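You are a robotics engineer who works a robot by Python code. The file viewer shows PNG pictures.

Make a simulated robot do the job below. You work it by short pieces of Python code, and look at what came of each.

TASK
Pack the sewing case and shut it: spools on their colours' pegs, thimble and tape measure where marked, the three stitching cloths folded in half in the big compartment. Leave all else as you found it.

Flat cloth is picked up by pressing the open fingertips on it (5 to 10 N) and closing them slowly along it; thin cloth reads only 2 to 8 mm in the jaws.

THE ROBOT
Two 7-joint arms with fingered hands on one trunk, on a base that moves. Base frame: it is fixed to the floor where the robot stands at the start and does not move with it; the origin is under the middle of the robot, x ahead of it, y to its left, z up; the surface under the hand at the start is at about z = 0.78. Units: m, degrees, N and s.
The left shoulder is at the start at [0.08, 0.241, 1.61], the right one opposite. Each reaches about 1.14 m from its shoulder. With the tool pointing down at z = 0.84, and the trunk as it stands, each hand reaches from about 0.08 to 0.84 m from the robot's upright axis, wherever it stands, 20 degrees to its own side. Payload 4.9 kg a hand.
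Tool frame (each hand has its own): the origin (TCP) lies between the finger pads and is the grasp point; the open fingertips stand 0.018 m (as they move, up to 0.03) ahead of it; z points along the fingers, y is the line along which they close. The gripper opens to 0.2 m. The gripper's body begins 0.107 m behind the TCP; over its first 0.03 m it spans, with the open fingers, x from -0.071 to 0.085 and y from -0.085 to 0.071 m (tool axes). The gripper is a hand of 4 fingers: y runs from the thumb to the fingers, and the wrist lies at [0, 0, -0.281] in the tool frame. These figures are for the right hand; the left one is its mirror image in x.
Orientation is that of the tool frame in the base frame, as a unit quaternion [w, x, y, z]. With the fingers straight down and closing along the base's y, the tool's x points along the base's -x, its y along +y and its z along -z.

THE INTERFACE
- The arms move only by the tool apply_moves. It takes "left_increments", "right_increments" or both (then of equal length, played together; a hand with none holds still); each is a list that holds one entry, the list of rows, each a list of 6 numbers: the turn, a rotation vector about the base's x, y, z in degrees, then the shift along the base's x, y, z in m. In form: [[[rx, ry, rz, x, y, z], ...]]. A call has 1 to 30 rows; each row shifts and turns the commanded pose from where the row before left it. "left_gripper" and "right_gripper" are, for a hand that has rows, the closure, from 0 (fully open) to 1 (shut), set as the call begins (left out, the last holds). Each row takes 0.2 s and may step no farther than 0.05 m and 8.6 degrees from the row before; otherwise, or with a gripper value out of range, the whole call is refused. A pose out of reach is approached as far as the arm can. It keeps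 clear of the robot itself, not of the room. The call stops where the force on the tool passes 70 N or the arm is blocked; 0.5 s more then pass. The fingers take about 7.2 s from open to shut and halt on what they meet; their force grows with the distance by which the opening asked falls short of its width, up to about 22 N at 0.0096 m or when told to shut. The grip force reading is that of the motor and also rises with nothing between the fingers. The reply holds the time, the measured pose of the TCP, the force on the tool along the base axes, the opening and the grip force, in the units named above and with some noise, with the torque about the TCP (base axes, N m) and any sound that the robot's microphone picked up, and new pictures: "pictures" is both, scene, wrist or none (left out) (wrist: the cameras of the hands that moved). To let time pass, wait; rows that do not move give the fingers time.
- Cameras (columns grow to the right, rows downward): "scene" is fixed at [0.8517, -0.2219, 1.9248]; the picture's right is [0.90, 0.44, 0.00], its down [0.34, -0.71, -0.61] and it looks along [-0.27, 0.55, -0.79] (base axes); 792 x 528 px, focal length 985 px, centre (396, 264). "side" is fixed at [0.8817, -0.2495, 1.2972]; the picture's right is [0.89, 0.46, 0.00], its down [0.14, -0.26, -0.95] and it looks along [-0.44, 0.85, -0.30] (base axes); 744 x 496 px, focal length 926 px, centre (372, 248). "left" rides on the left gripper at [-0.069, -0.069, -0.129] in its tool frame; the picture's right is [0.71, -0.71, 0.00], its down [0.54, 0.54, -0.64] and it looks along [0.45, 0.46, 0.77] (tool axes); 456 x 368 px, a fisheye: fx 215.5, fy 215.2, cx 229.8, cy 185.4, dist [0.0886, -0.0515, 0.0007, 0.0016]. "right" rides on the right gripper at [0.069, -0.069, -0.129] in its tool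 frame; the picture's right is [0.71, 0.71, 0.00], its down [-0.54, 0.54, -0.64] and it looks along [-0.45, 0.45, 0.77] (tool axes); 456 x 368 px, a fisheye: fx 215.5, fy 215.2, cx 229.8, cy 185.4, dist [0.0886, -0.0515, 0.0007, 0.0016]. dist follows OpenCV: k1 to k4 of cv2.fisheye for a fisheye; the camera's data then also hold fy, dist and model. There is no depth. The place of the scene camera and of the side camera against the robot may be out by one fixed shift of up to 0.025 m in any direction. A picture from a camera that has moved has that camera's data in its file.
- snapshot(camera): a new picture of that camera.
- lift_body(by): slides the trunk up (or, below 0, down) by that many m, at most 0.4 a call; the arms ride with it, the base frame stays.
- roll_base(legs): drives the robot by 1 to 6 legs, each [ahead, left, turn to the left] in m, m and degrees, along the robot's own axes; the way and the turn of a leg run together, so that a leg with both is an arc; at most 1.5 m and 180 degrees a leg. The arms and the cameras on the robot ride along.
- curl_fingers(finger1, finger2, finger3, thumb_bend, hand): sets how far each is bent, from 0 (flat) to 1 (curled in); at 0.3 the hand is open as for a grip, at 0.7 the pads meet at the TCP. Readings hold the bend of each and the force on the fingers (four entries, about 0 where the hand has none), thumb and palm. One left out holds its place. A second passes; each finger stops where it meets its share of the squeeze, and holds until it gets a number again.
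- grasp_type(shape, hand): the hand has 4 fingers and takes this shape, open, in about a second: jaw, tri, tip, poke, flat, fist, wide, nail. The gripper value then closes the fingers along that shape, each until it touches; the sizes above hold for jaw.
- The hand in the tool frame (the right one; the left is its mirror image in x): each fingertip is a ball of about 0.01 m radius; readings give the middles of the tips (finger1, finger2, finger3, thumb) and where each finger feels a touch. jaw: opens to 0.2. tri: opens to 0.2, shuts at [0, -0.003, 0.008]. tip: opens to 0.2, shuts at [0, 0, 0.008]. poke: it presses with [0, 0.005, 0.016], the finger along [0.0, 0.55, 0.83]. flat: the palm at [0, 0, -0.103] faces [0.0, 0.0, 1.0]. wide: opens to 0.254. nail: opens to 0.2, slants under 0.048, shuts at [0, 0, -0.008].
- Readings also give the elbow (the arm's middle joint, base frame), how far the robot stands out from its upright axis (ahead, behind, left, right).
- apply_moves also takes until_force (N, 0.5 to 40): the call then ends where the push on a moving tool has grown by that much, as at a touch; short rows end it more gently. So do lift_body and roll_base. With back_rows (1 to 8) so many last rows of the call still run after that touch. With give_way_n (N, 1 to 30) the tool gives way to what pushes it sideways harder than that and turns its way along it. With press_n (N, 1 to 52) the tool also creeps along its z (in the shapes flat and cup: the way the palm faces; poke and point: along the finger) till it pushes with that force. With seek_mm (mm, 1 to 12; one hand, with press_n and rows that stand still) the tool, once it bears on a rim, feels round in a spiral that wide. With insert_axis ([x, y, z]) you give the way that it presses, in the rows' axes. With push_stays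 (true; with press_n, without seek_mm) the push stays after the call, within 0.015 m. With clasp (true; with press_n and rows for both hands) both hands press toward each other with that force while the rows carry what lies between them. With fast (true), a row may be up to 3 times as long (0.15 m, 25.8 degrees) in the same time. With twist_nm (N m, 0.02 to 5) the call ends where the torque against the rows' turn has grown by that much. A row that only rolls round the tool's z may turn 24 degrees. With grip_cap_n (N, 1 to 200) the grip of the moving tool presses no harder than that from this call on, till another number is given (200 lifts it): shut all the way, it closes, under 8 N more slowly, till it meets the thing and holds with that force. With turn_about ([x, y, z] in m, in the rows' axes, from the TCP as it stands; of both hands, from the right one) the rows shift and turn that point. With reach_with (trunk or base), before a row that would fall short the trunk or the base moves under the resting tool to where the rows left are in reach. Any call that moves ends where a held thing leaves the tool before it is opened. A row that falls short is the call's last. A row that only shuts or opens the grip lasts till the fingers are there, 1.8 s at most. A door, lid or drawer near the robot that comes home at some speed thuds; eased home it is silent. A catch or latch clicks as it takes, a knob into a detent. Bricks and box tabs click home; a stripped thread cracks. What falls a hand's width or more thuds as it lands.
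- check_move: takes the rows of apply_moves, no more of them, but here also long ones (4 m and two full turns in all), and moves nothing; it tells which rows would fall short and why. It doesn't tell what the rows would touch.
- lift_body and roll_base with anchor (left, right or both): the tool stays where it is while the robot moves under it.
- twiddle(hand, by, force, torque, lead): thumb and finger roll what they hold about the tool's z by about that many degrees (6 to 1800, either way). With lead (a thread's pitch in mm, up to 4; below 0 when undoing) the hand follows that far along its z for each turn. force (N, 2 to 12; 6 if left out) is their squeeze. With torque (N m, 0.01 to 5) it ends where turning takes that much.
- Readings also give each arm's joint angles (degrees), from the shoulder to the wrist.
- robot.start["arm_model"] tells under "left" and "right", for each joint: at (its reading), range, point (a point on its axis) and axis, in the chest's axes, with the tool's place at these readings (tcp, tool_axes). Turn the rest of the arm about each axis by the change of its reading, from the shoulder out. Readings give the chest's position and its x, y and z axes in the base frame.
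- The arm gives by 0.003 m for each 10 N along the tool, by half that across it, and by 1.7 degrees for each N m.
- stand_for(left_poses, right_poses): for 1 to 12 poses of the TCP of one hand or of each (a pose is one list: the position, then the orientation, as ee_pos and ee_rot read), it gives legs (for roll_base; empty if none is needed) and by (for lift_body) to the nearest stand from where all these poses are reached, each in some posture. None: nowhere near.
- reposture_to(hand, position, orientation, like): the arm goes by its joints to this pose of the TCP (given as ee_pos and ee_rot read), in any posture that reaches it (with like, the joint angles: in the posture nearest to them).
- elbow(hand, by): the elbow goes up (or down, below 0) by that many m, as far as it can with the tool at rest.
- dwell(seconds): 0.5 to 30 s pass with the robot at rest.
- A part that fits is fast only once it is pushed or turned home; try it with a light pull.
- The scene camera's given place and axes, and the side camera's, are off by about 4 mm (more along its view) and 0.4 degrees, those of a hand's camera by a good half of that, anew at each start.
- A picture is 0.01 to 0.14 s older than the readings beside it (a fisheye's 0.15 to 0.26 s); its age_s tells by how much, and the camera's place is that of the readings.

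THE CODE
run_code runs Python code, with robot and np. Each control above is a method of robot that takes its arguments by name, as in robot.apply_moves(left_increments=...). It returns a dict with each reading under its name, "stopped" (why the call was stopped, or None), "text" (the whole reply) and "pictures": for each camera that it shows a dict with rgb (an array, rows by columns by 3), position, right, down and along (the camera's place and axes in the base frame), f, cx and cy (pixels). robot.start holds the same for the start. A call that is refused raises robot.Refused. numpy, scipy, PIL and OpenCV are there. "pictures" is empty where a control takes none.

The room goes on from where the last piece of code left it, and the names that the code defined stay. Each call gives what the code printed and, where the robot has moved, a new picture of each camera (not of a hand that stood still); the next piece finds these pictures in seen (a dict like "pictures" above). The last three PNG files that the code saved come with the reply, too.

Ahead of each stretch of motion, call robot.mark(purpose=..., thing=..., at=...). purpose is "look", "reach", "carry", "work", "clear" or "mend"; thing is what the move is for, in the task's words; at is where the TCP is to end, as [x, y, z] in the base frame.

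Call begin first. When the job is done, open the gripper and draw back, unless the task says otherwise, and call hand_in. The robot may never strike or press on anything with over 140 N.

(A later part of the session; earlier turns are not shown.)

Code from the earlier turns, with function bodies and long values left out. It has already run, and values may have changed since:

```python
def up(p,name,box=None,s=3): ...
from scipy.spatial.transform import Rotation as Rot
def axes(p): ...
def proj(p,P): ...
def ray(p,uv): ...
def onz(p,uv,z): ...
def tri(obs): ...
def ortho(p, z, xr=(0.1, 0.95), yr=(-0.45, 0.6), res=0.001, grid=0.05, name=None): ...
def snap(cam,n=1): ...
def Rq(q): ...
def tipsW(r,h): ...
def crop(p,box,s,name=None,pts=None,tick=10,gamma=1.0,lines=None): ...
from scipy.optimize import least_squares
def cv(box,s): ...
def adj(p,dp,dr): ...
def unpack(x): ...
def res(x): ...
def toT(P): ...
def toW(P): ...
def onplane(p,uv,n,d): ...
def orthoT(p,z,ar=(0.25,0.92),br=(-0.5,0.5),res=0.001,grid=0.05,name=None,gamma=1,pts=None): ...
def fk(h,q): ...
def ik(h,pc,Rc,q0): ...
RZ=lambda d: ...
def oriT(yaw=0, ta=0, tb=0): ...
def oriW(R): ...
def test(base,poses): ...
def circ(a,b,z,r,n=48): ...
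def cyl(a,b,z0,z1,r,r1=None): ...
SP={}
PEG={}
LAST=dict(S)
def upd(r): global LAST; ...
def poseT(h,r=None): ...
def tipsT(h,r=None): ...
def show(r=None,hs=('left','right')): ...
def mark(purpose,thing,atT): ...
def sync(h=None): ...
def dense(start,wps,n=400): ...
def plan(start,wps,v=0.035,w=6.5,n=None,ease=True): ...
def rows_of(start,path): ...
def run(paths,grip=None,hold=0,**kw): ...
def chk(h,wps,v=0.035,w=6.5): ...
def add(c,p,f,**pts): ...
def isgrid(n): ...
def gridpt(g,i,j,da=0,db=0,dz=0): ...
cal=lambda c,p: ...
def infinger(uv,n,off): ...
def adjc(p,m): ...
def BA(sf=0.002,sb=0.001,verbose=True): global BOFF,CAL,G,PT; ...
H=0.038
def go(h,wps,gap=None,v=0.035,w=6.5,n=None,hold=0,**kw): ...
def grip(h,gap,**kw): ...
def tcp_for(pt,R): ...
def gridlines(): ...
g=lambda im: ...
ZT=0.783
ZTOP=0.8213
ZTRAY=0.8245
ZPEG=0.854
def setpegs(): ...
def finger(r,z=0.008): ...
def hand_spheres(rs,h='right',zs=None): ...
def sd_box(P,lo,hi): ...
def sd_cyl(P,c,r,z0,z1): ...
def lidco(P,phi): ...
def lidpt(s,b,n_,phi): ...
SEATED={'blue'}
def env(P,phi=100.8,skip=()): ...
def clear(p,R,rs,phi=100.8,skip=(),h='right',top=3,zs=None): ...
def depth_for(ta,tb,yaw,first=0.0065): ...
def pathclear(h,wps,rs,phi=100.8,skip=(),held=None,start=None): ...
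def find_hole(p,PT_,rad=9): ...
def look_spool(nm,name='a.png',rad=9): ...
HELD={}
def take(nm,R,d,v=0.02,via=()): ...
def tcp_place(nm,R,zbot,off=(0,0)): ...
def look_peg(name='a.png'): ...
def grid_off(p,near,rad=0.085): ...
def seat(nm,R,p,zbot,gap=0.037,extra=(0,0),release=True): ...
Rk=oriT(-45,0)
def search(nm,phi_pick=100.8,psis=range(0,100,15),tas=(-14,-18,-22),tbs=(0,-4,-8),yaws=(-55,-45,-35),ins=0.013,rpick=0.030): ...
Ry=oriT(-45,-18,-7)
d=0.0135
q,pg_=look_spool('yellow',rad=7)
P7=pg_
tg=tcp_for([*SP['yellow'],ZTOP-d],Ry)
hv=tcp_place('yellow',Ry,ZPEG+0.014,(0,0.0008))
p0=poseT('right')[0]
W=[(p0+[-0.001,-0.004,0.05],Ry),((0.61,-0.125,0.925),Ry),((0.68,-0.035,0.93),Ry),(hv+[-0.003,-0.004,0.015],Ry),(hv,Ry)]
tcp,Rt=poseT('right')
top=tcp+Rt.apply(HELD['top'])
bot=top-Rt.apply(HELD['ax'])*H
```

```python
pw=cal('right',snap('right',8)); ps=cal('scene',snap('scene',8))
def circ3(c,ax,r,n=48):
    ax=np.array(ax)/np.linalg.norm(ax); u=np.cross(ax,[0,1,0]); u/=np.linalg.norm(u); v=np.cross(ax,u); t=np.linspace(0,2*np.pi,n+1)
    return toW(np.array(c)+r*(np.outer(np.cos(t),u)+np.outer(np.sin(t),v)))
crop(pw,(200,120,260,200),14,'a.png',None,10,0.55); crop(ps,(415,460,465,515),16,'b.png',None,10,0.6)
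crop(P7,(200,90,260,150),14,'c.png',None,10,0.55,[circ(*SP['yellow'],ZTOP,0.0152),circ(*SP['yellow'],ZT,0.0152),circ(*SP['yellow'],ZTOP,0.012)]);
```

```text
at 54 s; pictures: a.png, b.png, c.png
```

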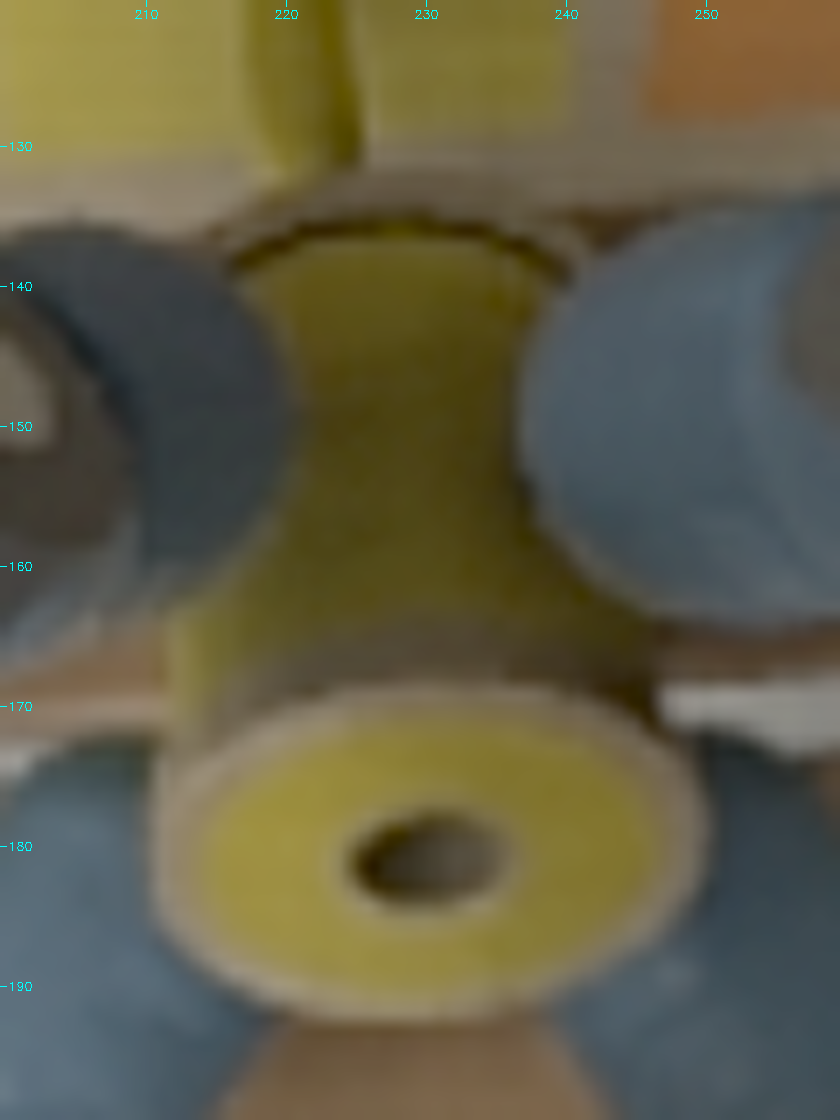

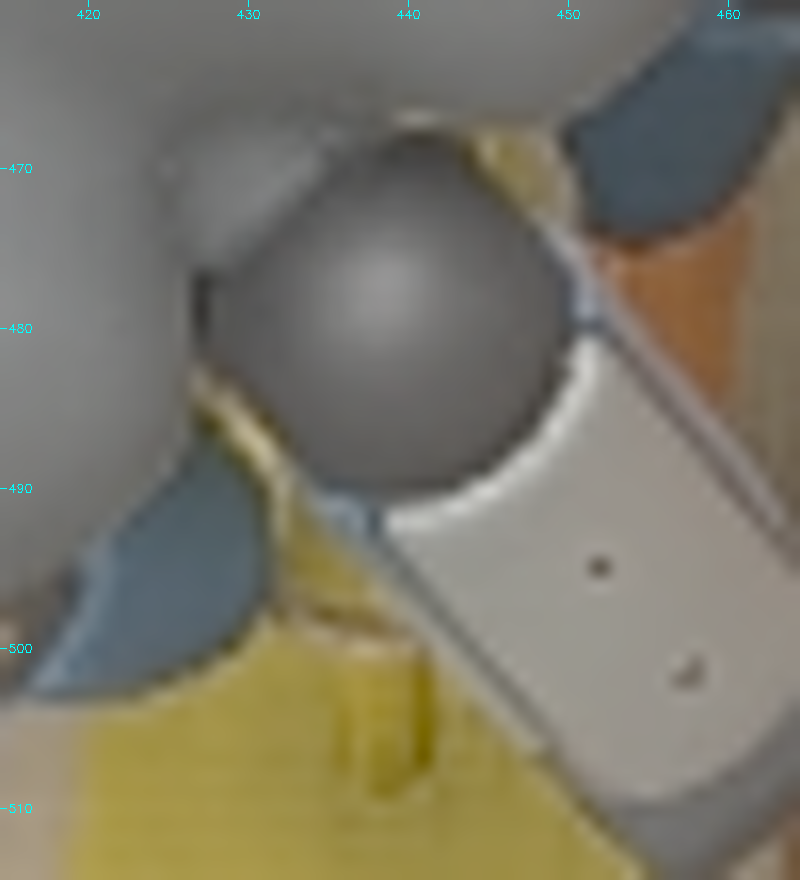

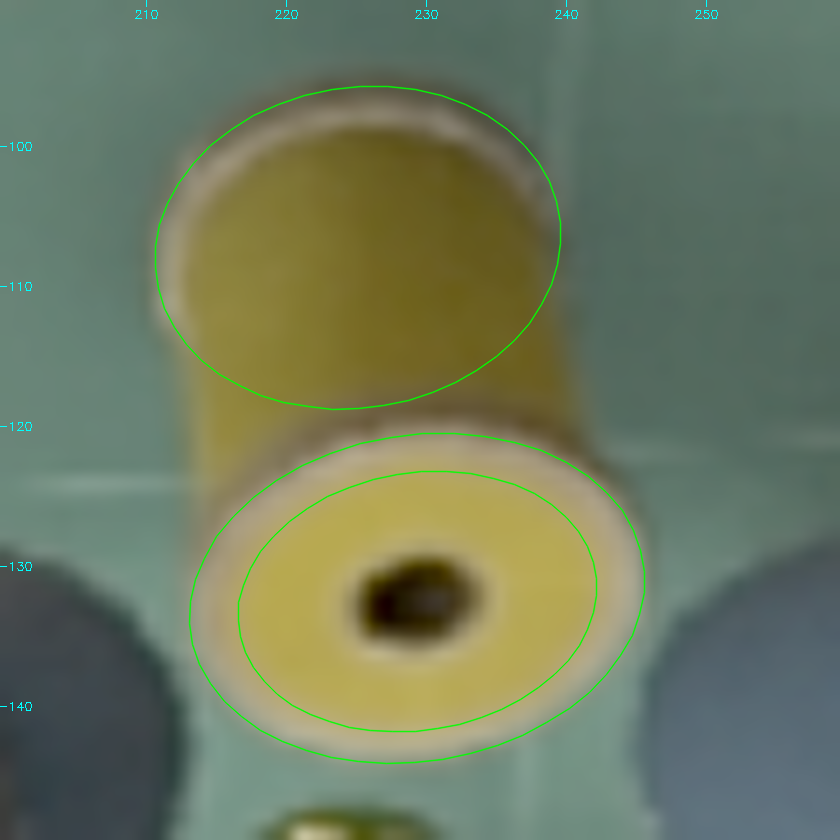

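```python
def fit_spool(items,tipc,x0):
    def axis(x): a=np.array([x[3],x[4],1.0]); return a/np.linalg.norm(a)
    def f(x):
        ax=axis(x); o=[]
        for p,depth,r,pts in items:
            uv=proj(p,circ3(x[:3]-ax*depth,ax,r,240))
            for q in pts:
                d=uv-q; i=np.linalg.norm(d[:-1],axis=1).argmin(); t=uv[i+1]-uv[i]; t/=np.linalg.norm(t); o.append((d[i,0]*t[1]-d[i,1]*t[0])/0.4)
        v=tipc-x[:3]; o+=list((v-ax*(v@ax))/0.0006); o.append((x[2]-x0[2])/0.002)
        return np.array(o)
    s=least_squares(f,np.r_[x0,0,0],x_scale=[.001,.001,.001,.03,.03],diff_step=None); ax=axis(s.x)
    print('top',s.x[:3],'tilt deg',np.degrees(s.x[3:]),'bottom',s.x[:3]-ax*H,'rms',np.sqrt(np.mean(s.fun**2))); return s.x[:3],ax
w14=cv((200,120),14); s16=cv((415,460),16)
tcp,Rt=poseT('right'); tipc=tipsT('right').mean(0); print(tipc,top,bot)
it=[(pw,0,0.0152,[w14(*q) for q in [(430,680),(300,706),(200,770),(152,870),(190,965),(300,1018),(400,1026),(520,1008),(640,940),(708,840),(670,740),(560,690)]]),
    (pw,0.0348,0.0143,[w14(*q) for q in [(235,272),(300,242),(400,229),(500,244),(565,282)]]),(pw,H,0.0152,[w14(400,170)])]
fit_spool(it,tipc,top)
tp_,ax_=fit_spool(it+[(ps,0,0.0152,[s16(*q) for q in [(575,185),(215,415),(270,470)]]),(ps,H,0.0152,[s16(310,645),s16(400,662)])],tipc,top)
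print(grid_off(pw,PEG['yellow']))
```

```text
[0.7201 0.0099 0.8928] [0.7209 0.0087 0.9056] [0.7211 0.0086 0.8676]
top [0.7181 0.0087 0.9071] tilt deg [-3.8002 -1.718 ] bottom [0.7206 0.0098 0.8692] rms 0.8965338696151968
top [0.7179 0.0082 0.9072] tilt deg [-4.1028 -2.58  ] bottom [0.7206 0.0099 0.8693] rms 1.7382874769867571
[-0.0001  0.0007]
at 54 s; pictures: none, as the robot has not moved
```

```python
HELD['top']=Rt.inv().apply(tp_-tcp); HELD['ax']=Rt.inv().apply(ax_)
Ry2=oriT(-45,-17,-4.7)
def seat2(nm,R,zbot,off=(0,0.0007),gap=0.0335,zpre=0.004):
    a=tcp_place(nm,R,ZPEG+zpre,off); b=tcp_place(nm,R,zbot,off)
    print('clear',clear(b,R,0.0265,skip=('peg '+nm,),top=2))
    r=go('right',[(a,R),(b,R)],v=0.005,w=2,until_force=5,hold=1); print(r['right_touch'])
    if r['stopped']: return r
    mark('clear',nm+' spool',poseT('right')[0]+[0,0,0.04]); r=grip('right',gap,); SEATED.add(nm)
    p=cal('right',snap('right',3)); crop(p,(140,60,320,220),6,'a.png',None,10,0.65,cyl(*PEG[nm],ZTRAY,ZTRAY+H,0.0152)); return r
r=seat2('yellow',Ry2,ZPEG-0.013,gap=0.035)
```

```text
clear [(1.5, 'back', 2, 0.003), (2.0, 'lid', 2, -0.011)]
t 55.7 stopped None base [-0.0447, 0.1651, 22.6] chest z 1.4892 
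  right [0.7199 0.0077 0.8711] zax [ 0.291  0.075 -0.954] F [-0.  -0.8  1.4] gap 0.0288 gf 8.0 ff [7.1, 6.2, 7.5, 0.1, 6.3, 0.0] q [-56.  52. 102.  96. -36. -75. -88.] elb [0.3  0.22 1.21]
   err [ 0.4 -0.2 -0.5]
[[0.0159, -0.0011, 0.0078], [0.0008, 0.0144, 0.0051], [-0.0154, -0.0001, 0.0063], [-0.0001, -0.016, 0.0089]]
t 57.0 stopped None base [-0.0447, 0.1651, 22.6] chest z 1.4892 
  right [0.7197 0.0079 0.8712] zax [ 0.29   0.076 -0.954] F [-0.8 -0.3  1.3] gap 0.034 gf 0.1 ff [0.0, 0.0, 0.0, 0.0, 0.0, 0.0] q [-56.  52. 102.  96. -36. -75. -88.] elb [0.3  0.22 1.21]
   tips [[0.0259, -0.0008, 0.008], [-0.0005, 0.0258, 0.0083], [-0.0263, -0.0003, 0.0082], [-0.0004, -0.0272, 0.0084]]
at 57 s; pictures: scene, right, side, a.png
```

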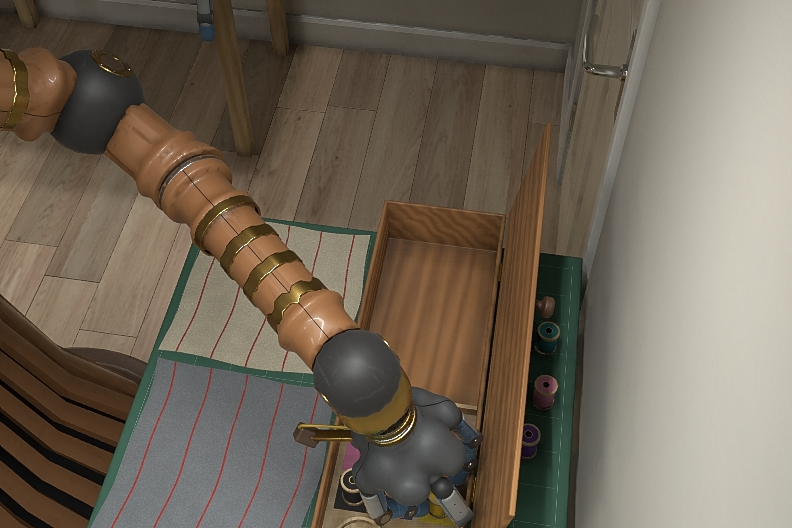

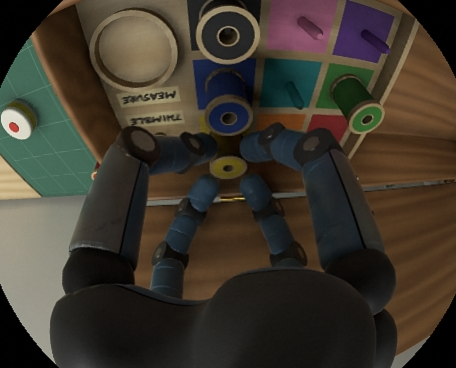

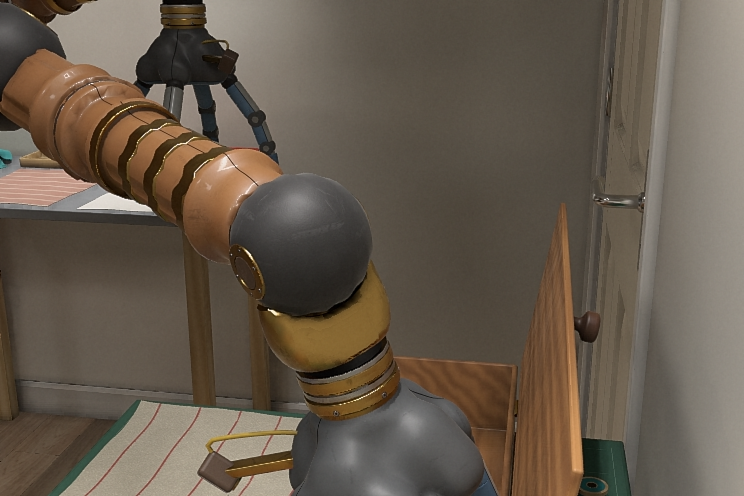

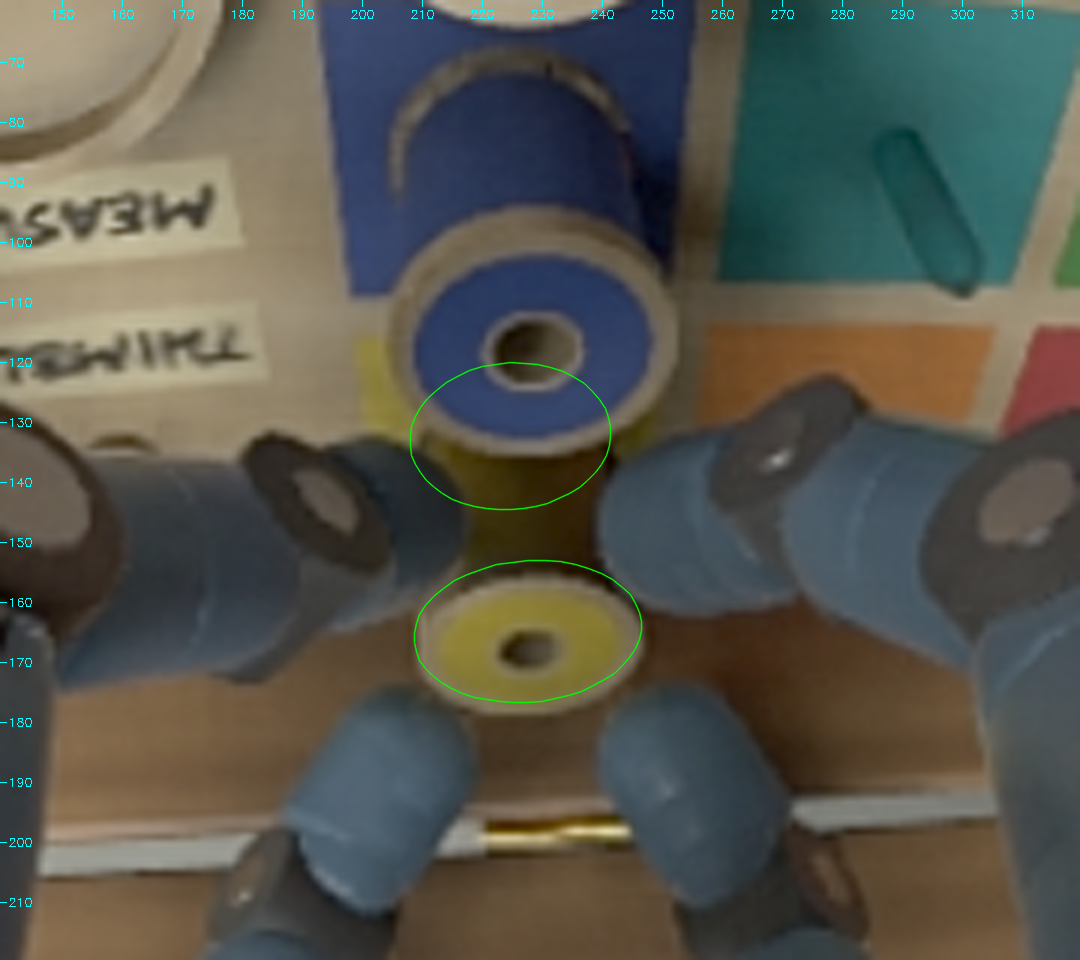

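```python
Rp=oriT(-45,-21,-4); Rr=RZ(17)*Rp; d=0.0135
tg=tcp_for([*SP['red'],ZTOP-d],Rr); print(clear(tg,Rr,0.030,skip=('red',)))
W=[((0.714,0.006,0.90),Ry2),((0.705,-0.08,0.92),RZ(6)*oriT(-45,-19,-4)),((0.745,-0.145,0.905),RZ(15)*Rp),(tg+[-0.003,-0.004,0.05],Rr)]
print(pathclear('right',W,0.030,skip=('peg yellow',)))
mark('reach','red spool',tg)
r=go('right',W,gap=0.041,hold=2)
q,pg_=look_spool('red',rad=7)
crop(cal('scene',snap('scene',3)),(330,390,490,528),6,'b.png',None,10,0.7,sum([cyl(*PEG[k],ZTRAY,ZTRAY+H,0.0152) for k in SEATED],[]));
```

```text
[(4.3, 'lid', 1, -0.087), (5.3, 'table', 3, 0.008), (13.5, 'rwall', 0, -0.047)]
[((-8.1, 'lid', 1, -0.047), [0.759, -0.147, 0.891])]
t 59.4 stopped None base [-0.0447, 0.1651, 22.6] chest z 1.4894 
  right [ 0.7772 -0.1481  0.8657] zax [ 0.322  0.173 -0.931] F [-0.3 -2.3  0.4] gap 0.0409 gf 0.0 ff [0.0, 0.7, 0.0, 0.1, 0.0, 0.0] q [ -29.   47.   89.   84.  -26.  -82. -114.] elb [0.39 0.09 1.18]
   err [-0.2 -0.7  0.5]
red seen at [ 0.7834 -0.1425] shift [ 0.4 -0.5] area 33
at 59 s; pictures: scene, right, side, a.png, b.png
```

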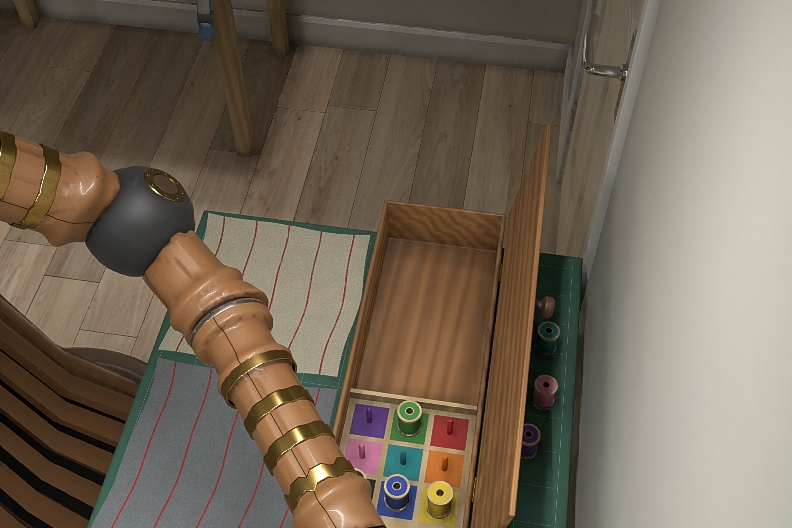

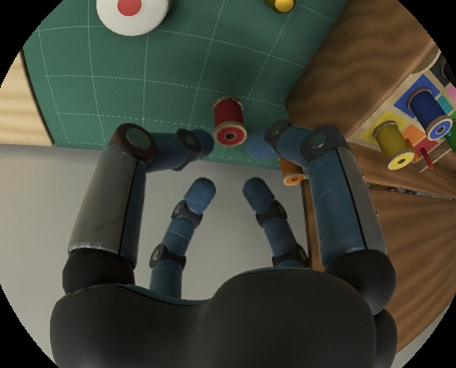

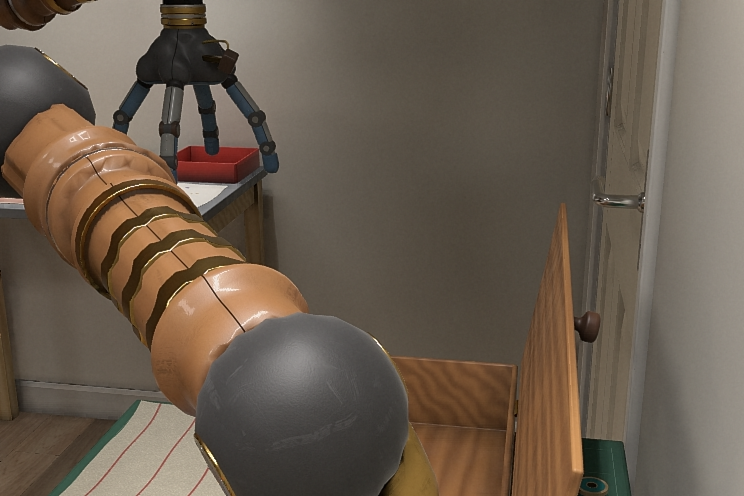

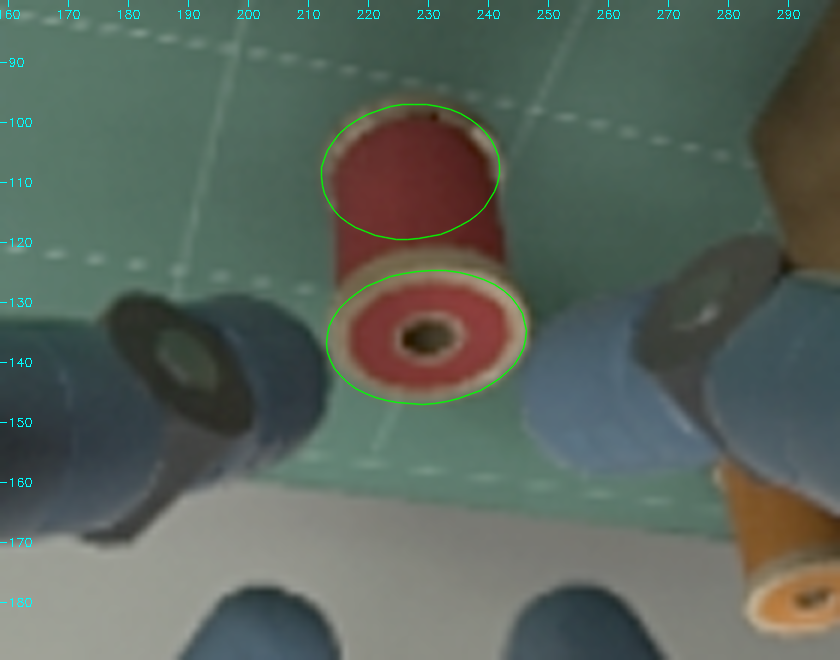

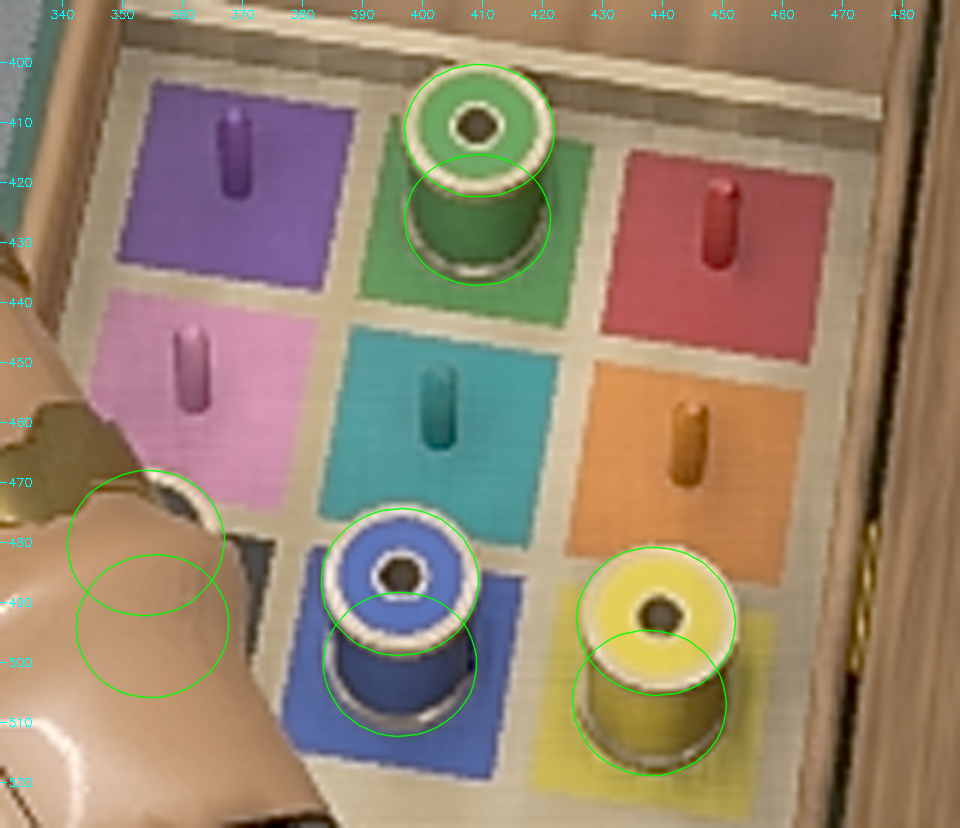

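```python
p0,R0=poseT('right'); print('now',clear(p0,R0,0.030,skip=('red',)))
SP['red']=q; tg=tcp_for([*SP['red'],ZTOP-d],Rr)
for dz in [0.045,0.035,0.025,0.015,0]:
    print(dz,[clear(tg+[0,db,dz],Rr,rr_,skip=('red',),top=1)[0][:2] for db,rr_ in [(0,0.030),(-0.003,0.030),(0,0.023),(-0.01,0.023)]])
for psi,tb in [(17,-7),(25,-4),(30,-4),(35,-2)]:
    R=RZ(psi)*oriT(-45,-21,tb); t_=tcp_for([*SP['red'],ZTOP-d],R)
    print(psi,tb,[clear(t_+[0,0,dz],R,0.030,skip=('red',),top=1)[0][:2] for dz in [0.045,0.03,0.015,0]])
```

```text
now [(2.3, 'lid', 1, -0.057), (23.4, 'rwall', 0, -0.011), (28.5, 'back', 0, -0.011)]
0.045 [(0.7, 'lid'), (3.0, 'lid'), (2.6, 'lid'), (11.3, 'lid')]
0.035 [(1.5, 'lid'), (4.2, 'lid'), (3.5, 'lid'), (12.4, 'lid')]
0.025 [(2.3, 'lid'), (5.0, 'lid'), (4.1, 'lid'), (13.1, 'lid')]
0.015 [(3.3, 'lid'), (5.8, 'lid'), (4.9, 'lid'), (14.0, 'lid')]
0 [(4.9, 'lid'), (5.3, 'table'), (6.2, 'lid'), (7.4, 'table')]
17 -7 [(4.5, 'lid'), (6.2, 'lid'), (7.8, 'lid'), (4.2, 'table')]
25 -4 [(-2.3, 'lid'), (-1.1, 'lid'), (0.6, 'lid'), (2.5, 'lid')]
30 -4 [(-5.1, 'lid'), (-3.2, 'lid'), (-1.1, 'lid'), (0.4, 'lid')]
35 -2 [(-10.1, 'lid'), (-7.7, 'lid'), (-5.9, 'lid'), (-3.5, 'lid')]
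at 59 s; pictures: none, as the robot has not moved
```

```python
print(LAST['right_fingertips'],LAST.get('right_touch'))
Rr=RZ(16)*oriT(-45,-20,-6); d=0.0135
tg=tcp_for([*SP['red'],ZTOP-d],Rr)
print([clear(tg+o,Rr,0.030,skip=('red',),top=2) for o in [[0,-0.002,0.033],[0,0,0.018],[0,0,0]]])
take('red',Rr,d,via=[(tg+[0,-0.002,0.033],Rr),(tg+[0,0,0.018],Rr)])
print(LAST['right_touch'])
```

```text
[[0.03, -0.0002, 0.0078], [0.0002, 0.03, 0.0078], [-0.0302, -0.0004, 0.0091], [-0.0004, -0.0301, 0.0077]] [None, [0.01, 0.0726, -0.0572], None, None]
[[(7.1, 'lid', 1, -0.077), (19.0, 'rwall', 0, -0.047)], [(6.7, 'lid', 1, -0.077), (14.3, 'rwall', 0, -0.047)], [(4.9, 'table', 3, 0.008), (8.7, 'lid', 1, -0.087)]]
t 60.8 stopped None base [-0.0447, 0.1651, 22.6] chest z 1.4894 
  right [ 0.7808 -0.1446  0.8155] zax [ 0.304  0.192 -0.933] F [-1.1  0.9  0.5] gap 0.0409 gf 0.0 ff [0.0, 0.0, 0.0, 0.0, 0.1, 0.0] q [ -26.   46.   90.   75.  -25.  -77. -113.] elb [0.4  0.07 1.18]
   err [-0.2 -0.5  0.2]
t 62.5 stopped None base [-0.0447, 0.1651, 22.6] chest z 1.4894 
  right [ 0.7809 -0.144   0.8158] zax [ 0.304  0.192 -0.933] F [-0.7  0.   2. ] gap 0.0233 gf 5.5 ff [4.6, 5.8, 4.2, 0.1, 6.7, 0.1] q [ -26.   46.   90.   75.  -25.  -77. -113.] elb [0.4  0.07 1.18]
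   tips [[0.0228, 0.0001, 0.0081], [0.001, 0.0243, 0.008], [-0.0221, -0.0004, 0.0081], [0.0006, -0.0198, 0.0088]]
   moved by [2.2 1.7] top in tool [-0.0034  0.0064 -0.0031] uv [231.8043 181.8478]
[[0.0158, -0.0001, 0.0091], [-0.0011, 0.0172, 0.0062], [-0.0142, 0.0022, 0.007], [0.0008, -0.0137, 0.0097]]
at 63 s; pictures: scene, right, side, c.png
```

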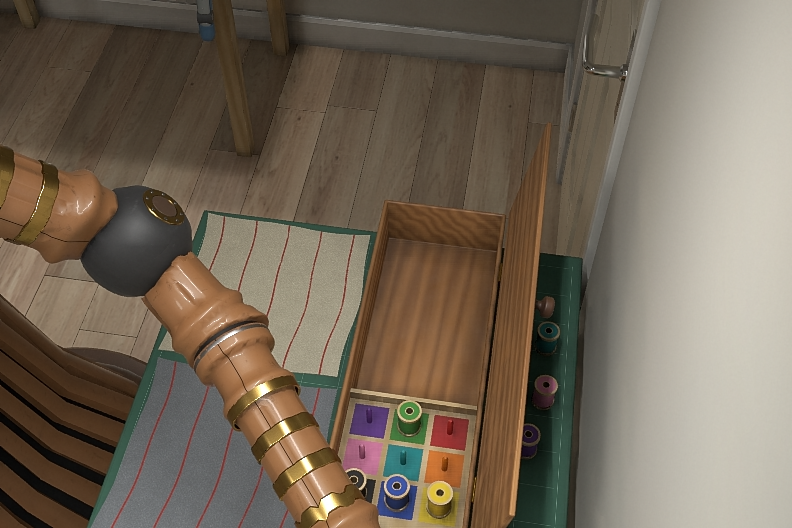

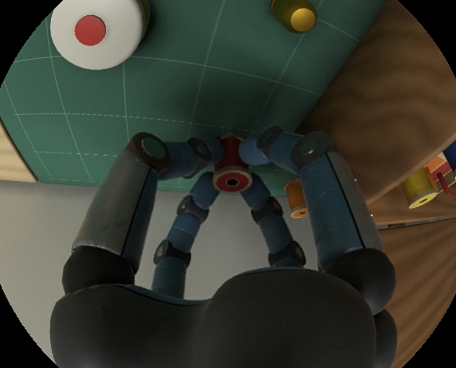

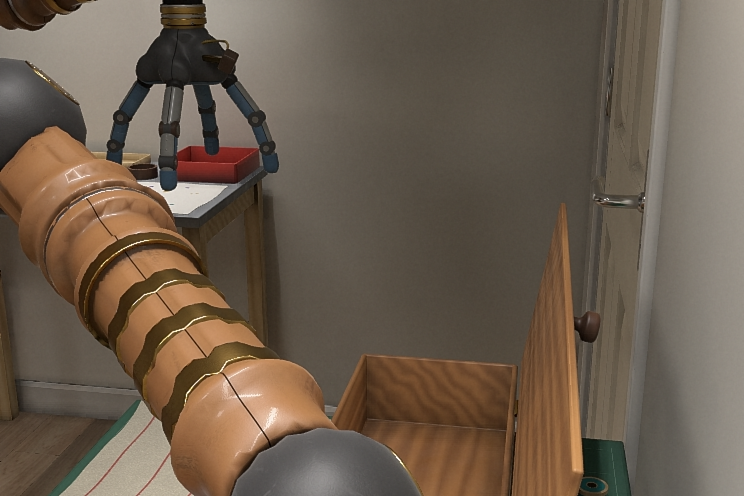

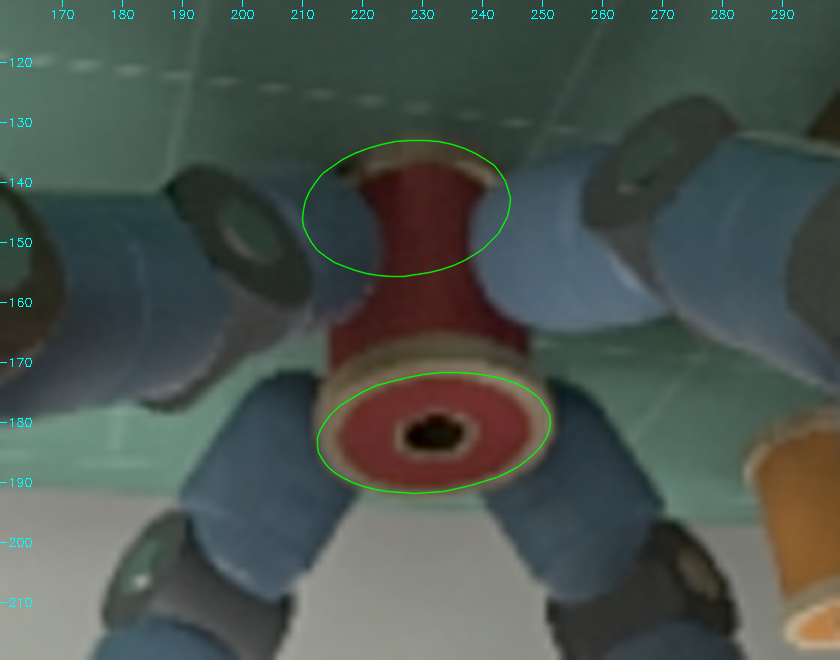

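```python
print('touch was at',p0+R0.apply([0.01,0.0726,-0.0572]))
def safe(h,W,rs,lim=2.0,**kw):
    c=pathclear(h,W,rs,**kw); print(c)
    if c[0][0][0]<lim: raise RuntimeError('too tight')
Rp2=oriT(-45,-19,-4)
hv=tcp_place('red',Rp2,ZPEG+0.016,(0,0.001)); p1=poseT('right')[0]
W=[(p1+[-0.006,-0.01,0.04],Rr),((0.725,-0.15,0.91),RZ(12)*oriT(-45,-20,-6)),((0.69,-0.09,0.93),RZ(5)*Rp2),((0.695,0.05,0.93),Rp2),(hv+[-0.004,-0.004,0.012],Rp2),(hv,Rp2)]
safe('right',W,0.024,held=(HELD['top'],0.0152,H))
mark('carry','red spool',tcp_place('red',Rp2,ZPEG-0.013))
r=go('right',W,hold=2)
p=look_peg(); pw=cal('right',snap('right',8)); crop(pw,(200,120,260,200),14,'b.png',None,10,0.55);
```

```text
touch was at [ 0.7807 -0.091   0.939 ]
[((4.6, 'lid', 1, -0.046), [0.759, -0.153, 0.881]), ((15.5, 'back', 'held'), [0.716, 0.107, 0.903]), ((18.5, 'peg red', 'held'), [0.716, 0.107, 0.903]), ((21.4, 'lid', 'held'), [0.716, 0.107, 0.903])]
t 65.9 stopped None base [-0.0447, 0.1651, 22.6] chest z 1.4893 
  right [0.7164 0.1075 0.9022] zax [ 0.322  0.069 -0.944] F [-0.8  0.  -0.1] gap 0.025 gf 8.1 ff [6.4, 8.5, 5.6, 0.1, 8.5, 0.0] q [-66.  56. 102.  98. -40. -71. -80.] elb [0.26 0.27 1.23]
   err [-0.1  0.3 -0.5]
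   hole moved px [-1.16  0.05] bottom [0.7209 0.1082 0.8695] peg [0.7211 0.1068]
at 66 s; pictures: scene, right, side, a.png, b.png
```

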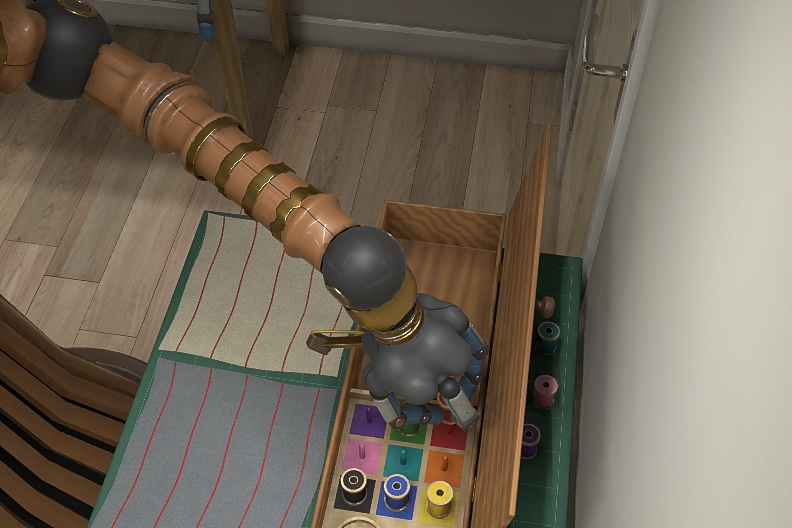

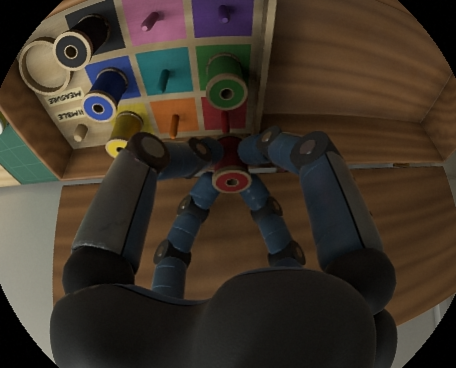

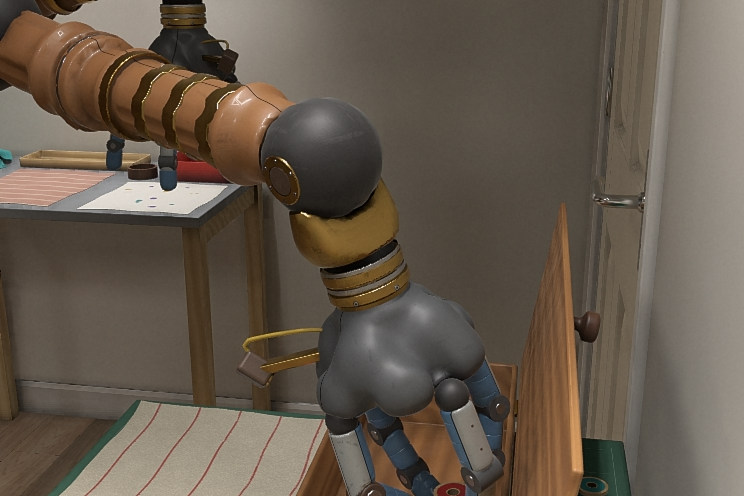

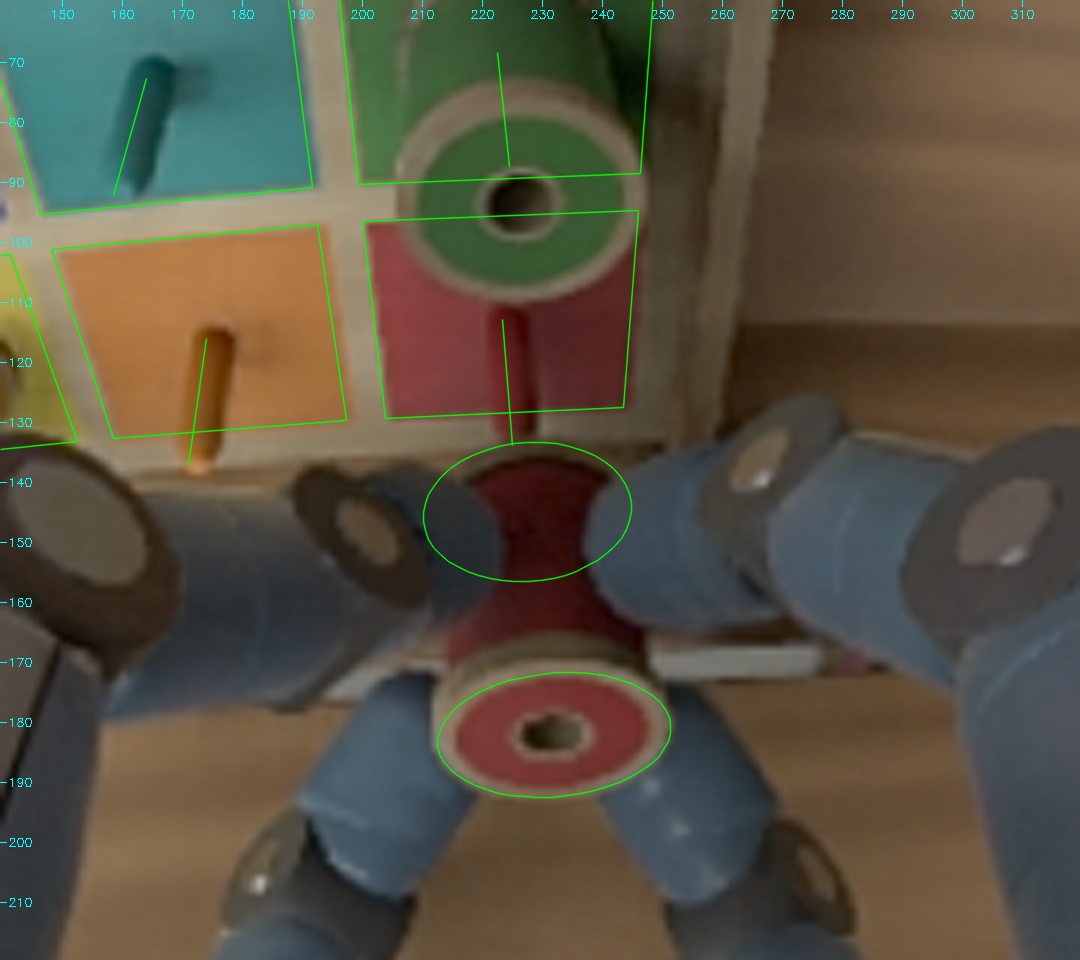

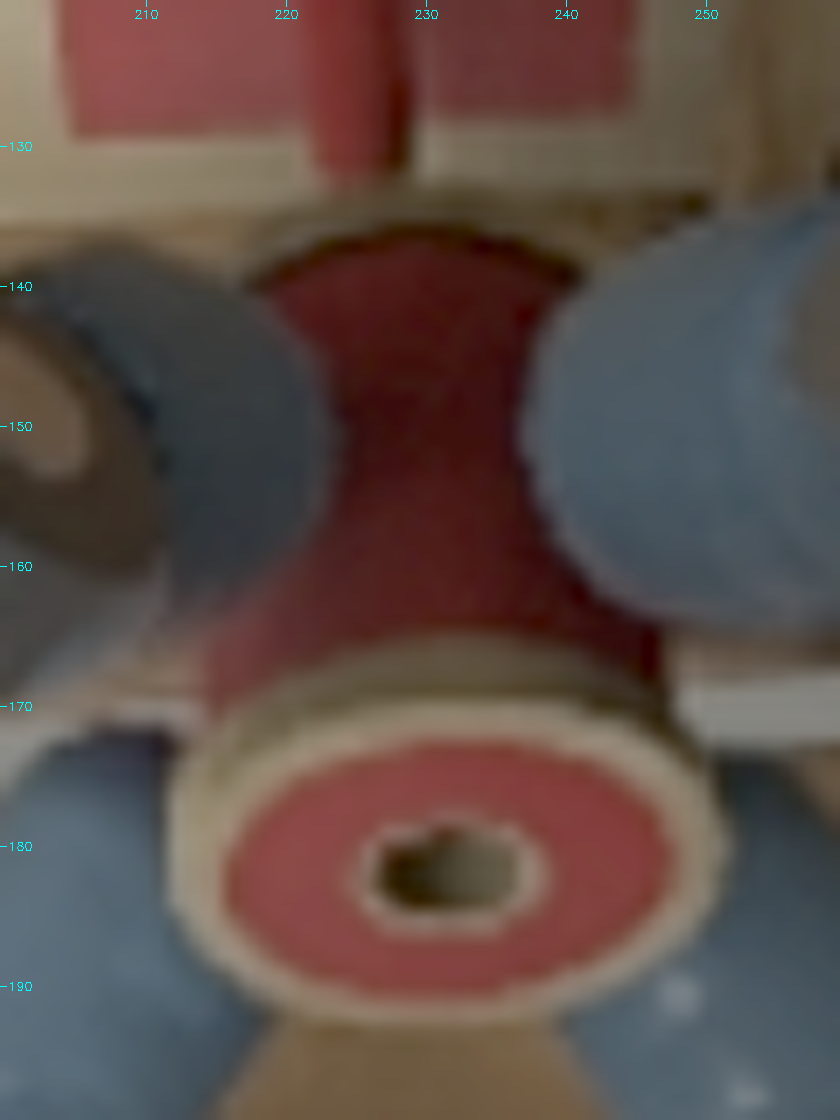

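```python
_env=env
def env(P,phi=100,skip=()):
    D=_env(P,phi,skip)
    if 'lid' in D: D['lid']=sd_box(lidco(P,phi),[0.002,-0.091,-0.0015],[0.1855,0.437,0.007])
    if 'knob' in D: D['knob']=sd_box(lidco(P,phi),[0.146,0.16,0.007],[0.176,0.19,0.033])
    return D
clear.__defaults__=(100,(),'right',3,None); pathclear.__defaults__=(100,(),None,None)
tcp,Rt=poseT('right'); tipc=tipsT('right').mean(0); top=tcp+Rt.apply(HELD['top'])
it=[(pw,0,0.0152,[w14(*q) for q in [(460,694),(330,716),(220,785),(172,880),(205,965),(320,1018),(420,1028),(540,1012),(660,945),(728,850),(690,760),(590,706)]]),
    (pw,0.0348,0.0143,[w14(*q) for q in [(255,290),(330,250),(430,234),(520,252),(575,282)]])]
tp_,ax_=fit_spool(it,tipc,top); go_=grid_off(pw,PEG['red']); print(go_)
HELD['top']=Rt.inv().apply(tp_-tcp); HELD['ax']=Rt.inv().apply(ax_)
```

```text
top [0.7178 0.1089 0.9091] tilt deg [-3.6536  0.5145] bottom [0.7202 0.1086 0.8712] rms 0.6549148770983728
[-0.0003  0.0009]
at 66 s; pictures: none, as the robot has not moved
```

```python
r=seat2('red',oriT(-45,-18.5,-4),ZPEG-0.012,off=(0,0.0009),gap=0.035)
```

```text
clear [(4.2, 'back', 2, 0.008), (6.3, 'lid', 2, -0.011)]
t 67.9 stopped None base [-0.0447, 0.1651, 22.6] chest z 1.4893 
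  right [0.7174 0.1062 0.8732] zax [ 0.322  0.069 -0.944] F [ 0.3  0.4 -0.3] gap 0.0256 gf 5.5 ff [4.3, 6.7, 3.9, 0.0, 6.6, 0.1] q [-65.  54. 103.  95. -39. -69. -79.] elb [0.26 0.26 1.22]
   err [-0.1 -0.4  0.2]
[[0.0155, 0.0001, 0.0084], [-0.0003, 0.0169, 0.0065], [-0.0145, 0.0015, 0.0062], [0.0011, -0.0149, 0.0092]]
t 69.2 stopped None base [-0.0447, 0.1651, 22.6] chest z 1.4893 
  right [0.7173 0.106  0.8732] zax [ 0.322  0.069 -0.944] F [0.1 0.6 0. ] gap 0.0347 gf 0.0 ff [0.0, 0.1, 0.1, 0.0, 0.0, 0.1] q [-65.  54. 103.  95. -39. -69. -79.] elb [0.26 0.26 1.22]
   tips [[0.0273, -0.0001, 0.0076], [-0.0012, 0.0267, 0.0083], [-0.0266, -0.0003, 0.0076], [0.0004, -0.0268, 0.0077]]
at 69 s; pictures: scene, right, side, a.png
```

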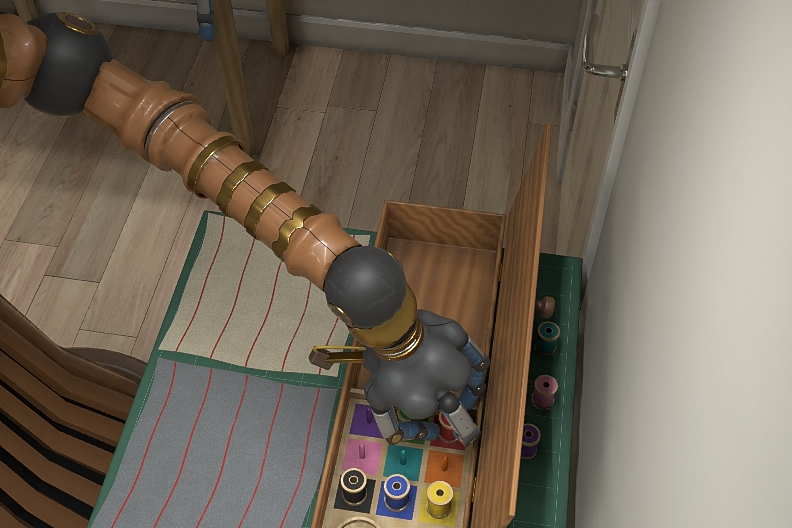

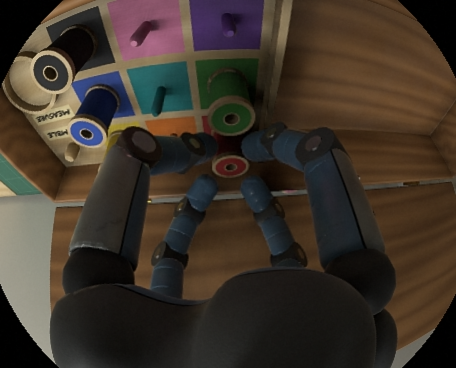

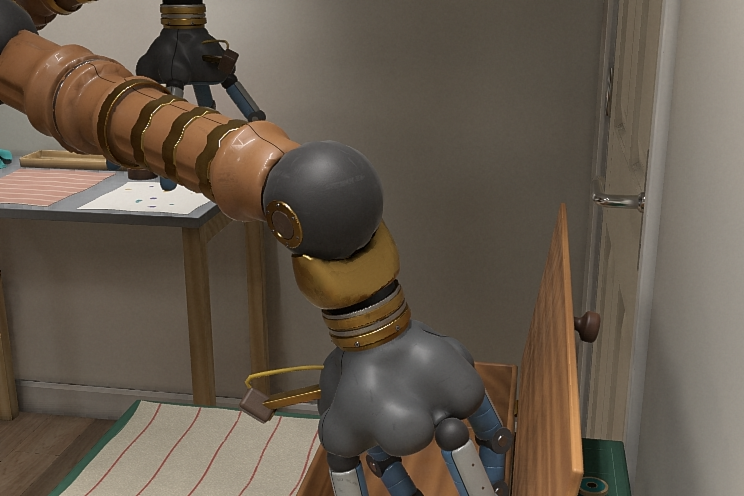

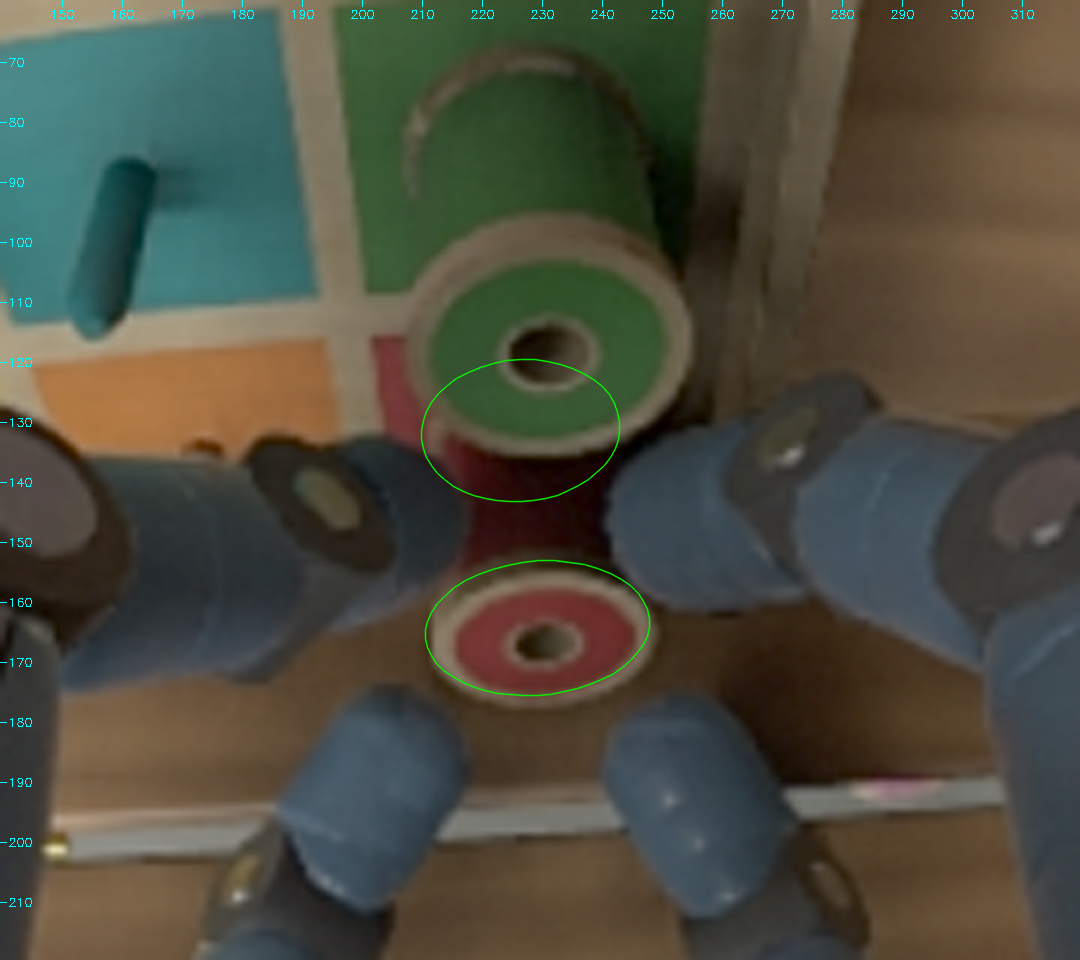

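```python
BL=0.385
def lidpose(phi,s=0.1735,n_=0.004,off=-10,b=None,lean=15):
    R=Rot.from_rotvec([0,np.radians(phi+off-90),0])*oriT(-90,0,lean)
    return tcp_for(lidpt(s,BL if b is None else b,n_,phi),R),R
mark('reach','sewing case lid',lidpose(100)[0])
r=upd(robot.grasp_type(shape='tip',hand='left')); print(r['left_fingertips'],r['left_bend'],r['left_finger_gap']); sync()
pl,Rl=lidpose(100)
WL=[((0.50,0.56,1.13),oriT(-45,-3,8)),(pl+[-0.05,0.012,0.11],Rl)]
print(chk('left',WL+[(pl+[0,0,0.06],Rl)]))
base=(*toT(np.r_[LAST['robot x, y, heading'][:2],0])[:2],22.6-16.7,1.43)
test(base,[('lid%d'%f_,'left',*lidpose(f_)) for f_ in (100,70,40,15)]+[('teal','right',(0.831,0.2815,0.82),oriT(-45,-11)),('wait','right',(0.60,0.12,1.04),oriT(-45,-11))])
```

```text
[[-0.1424, 0.0002, -0.0098], [0.0004, 0.11, 0.0069], [0.1443, 0.0004, -0.0112], [-0.0003, -0.1109, 0.0083]] [0.0, 0.3, 0.0, 0.3] 0.1999
left hand would fall short: row 10, 11, 12, 13, 14, 15, 16, 17, 18, 19, 20 (row 10: joint 1, 2 at its end (1 is at the shoulder); short by 0.023 m and 3.0 degrees; another posture of the arm reaches the last pose; with reach_with the robot looks for a place from which the rows are in reach)
left fingertips at the last pose, as now bent (base frame): [[0.689, 0.468, 1.156], [0.756, 0.627, 1.102], [0.609, 0.734, 1.082], [0.545, 0.564, 1.101]]
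  lid100     err 0.0 0.0 [  13.   50.  -28.   71.   40. -112.   17.] [0.41 0.52 1.17]
  lid70      err 0.0 0.0 [  -5.   19.    6.  115.   17. -105.   -2.] [0.24 0.42 1.02]
  lid40      err 0.0 0.0 [-12. -13.  12. 128.  25. -58. -14.] [-0.    0.43  0.99]
  lid15      err 0.0 0.0 [-46. -30.  27. 111.  -6.   1.  21.] [-0.08  0.55  1.03]
  teal       err 0.0 0.0 [-21.  44.   0.  45.  -5. -80. -17.] [0.41 0.09 1.14]
  wait       err 0.0 0.0 [ -74.   44.   75.  122.  -48. -112.  -68.] [0.2  0.24 1.12]
at 70 s; pictures: scene, side
```

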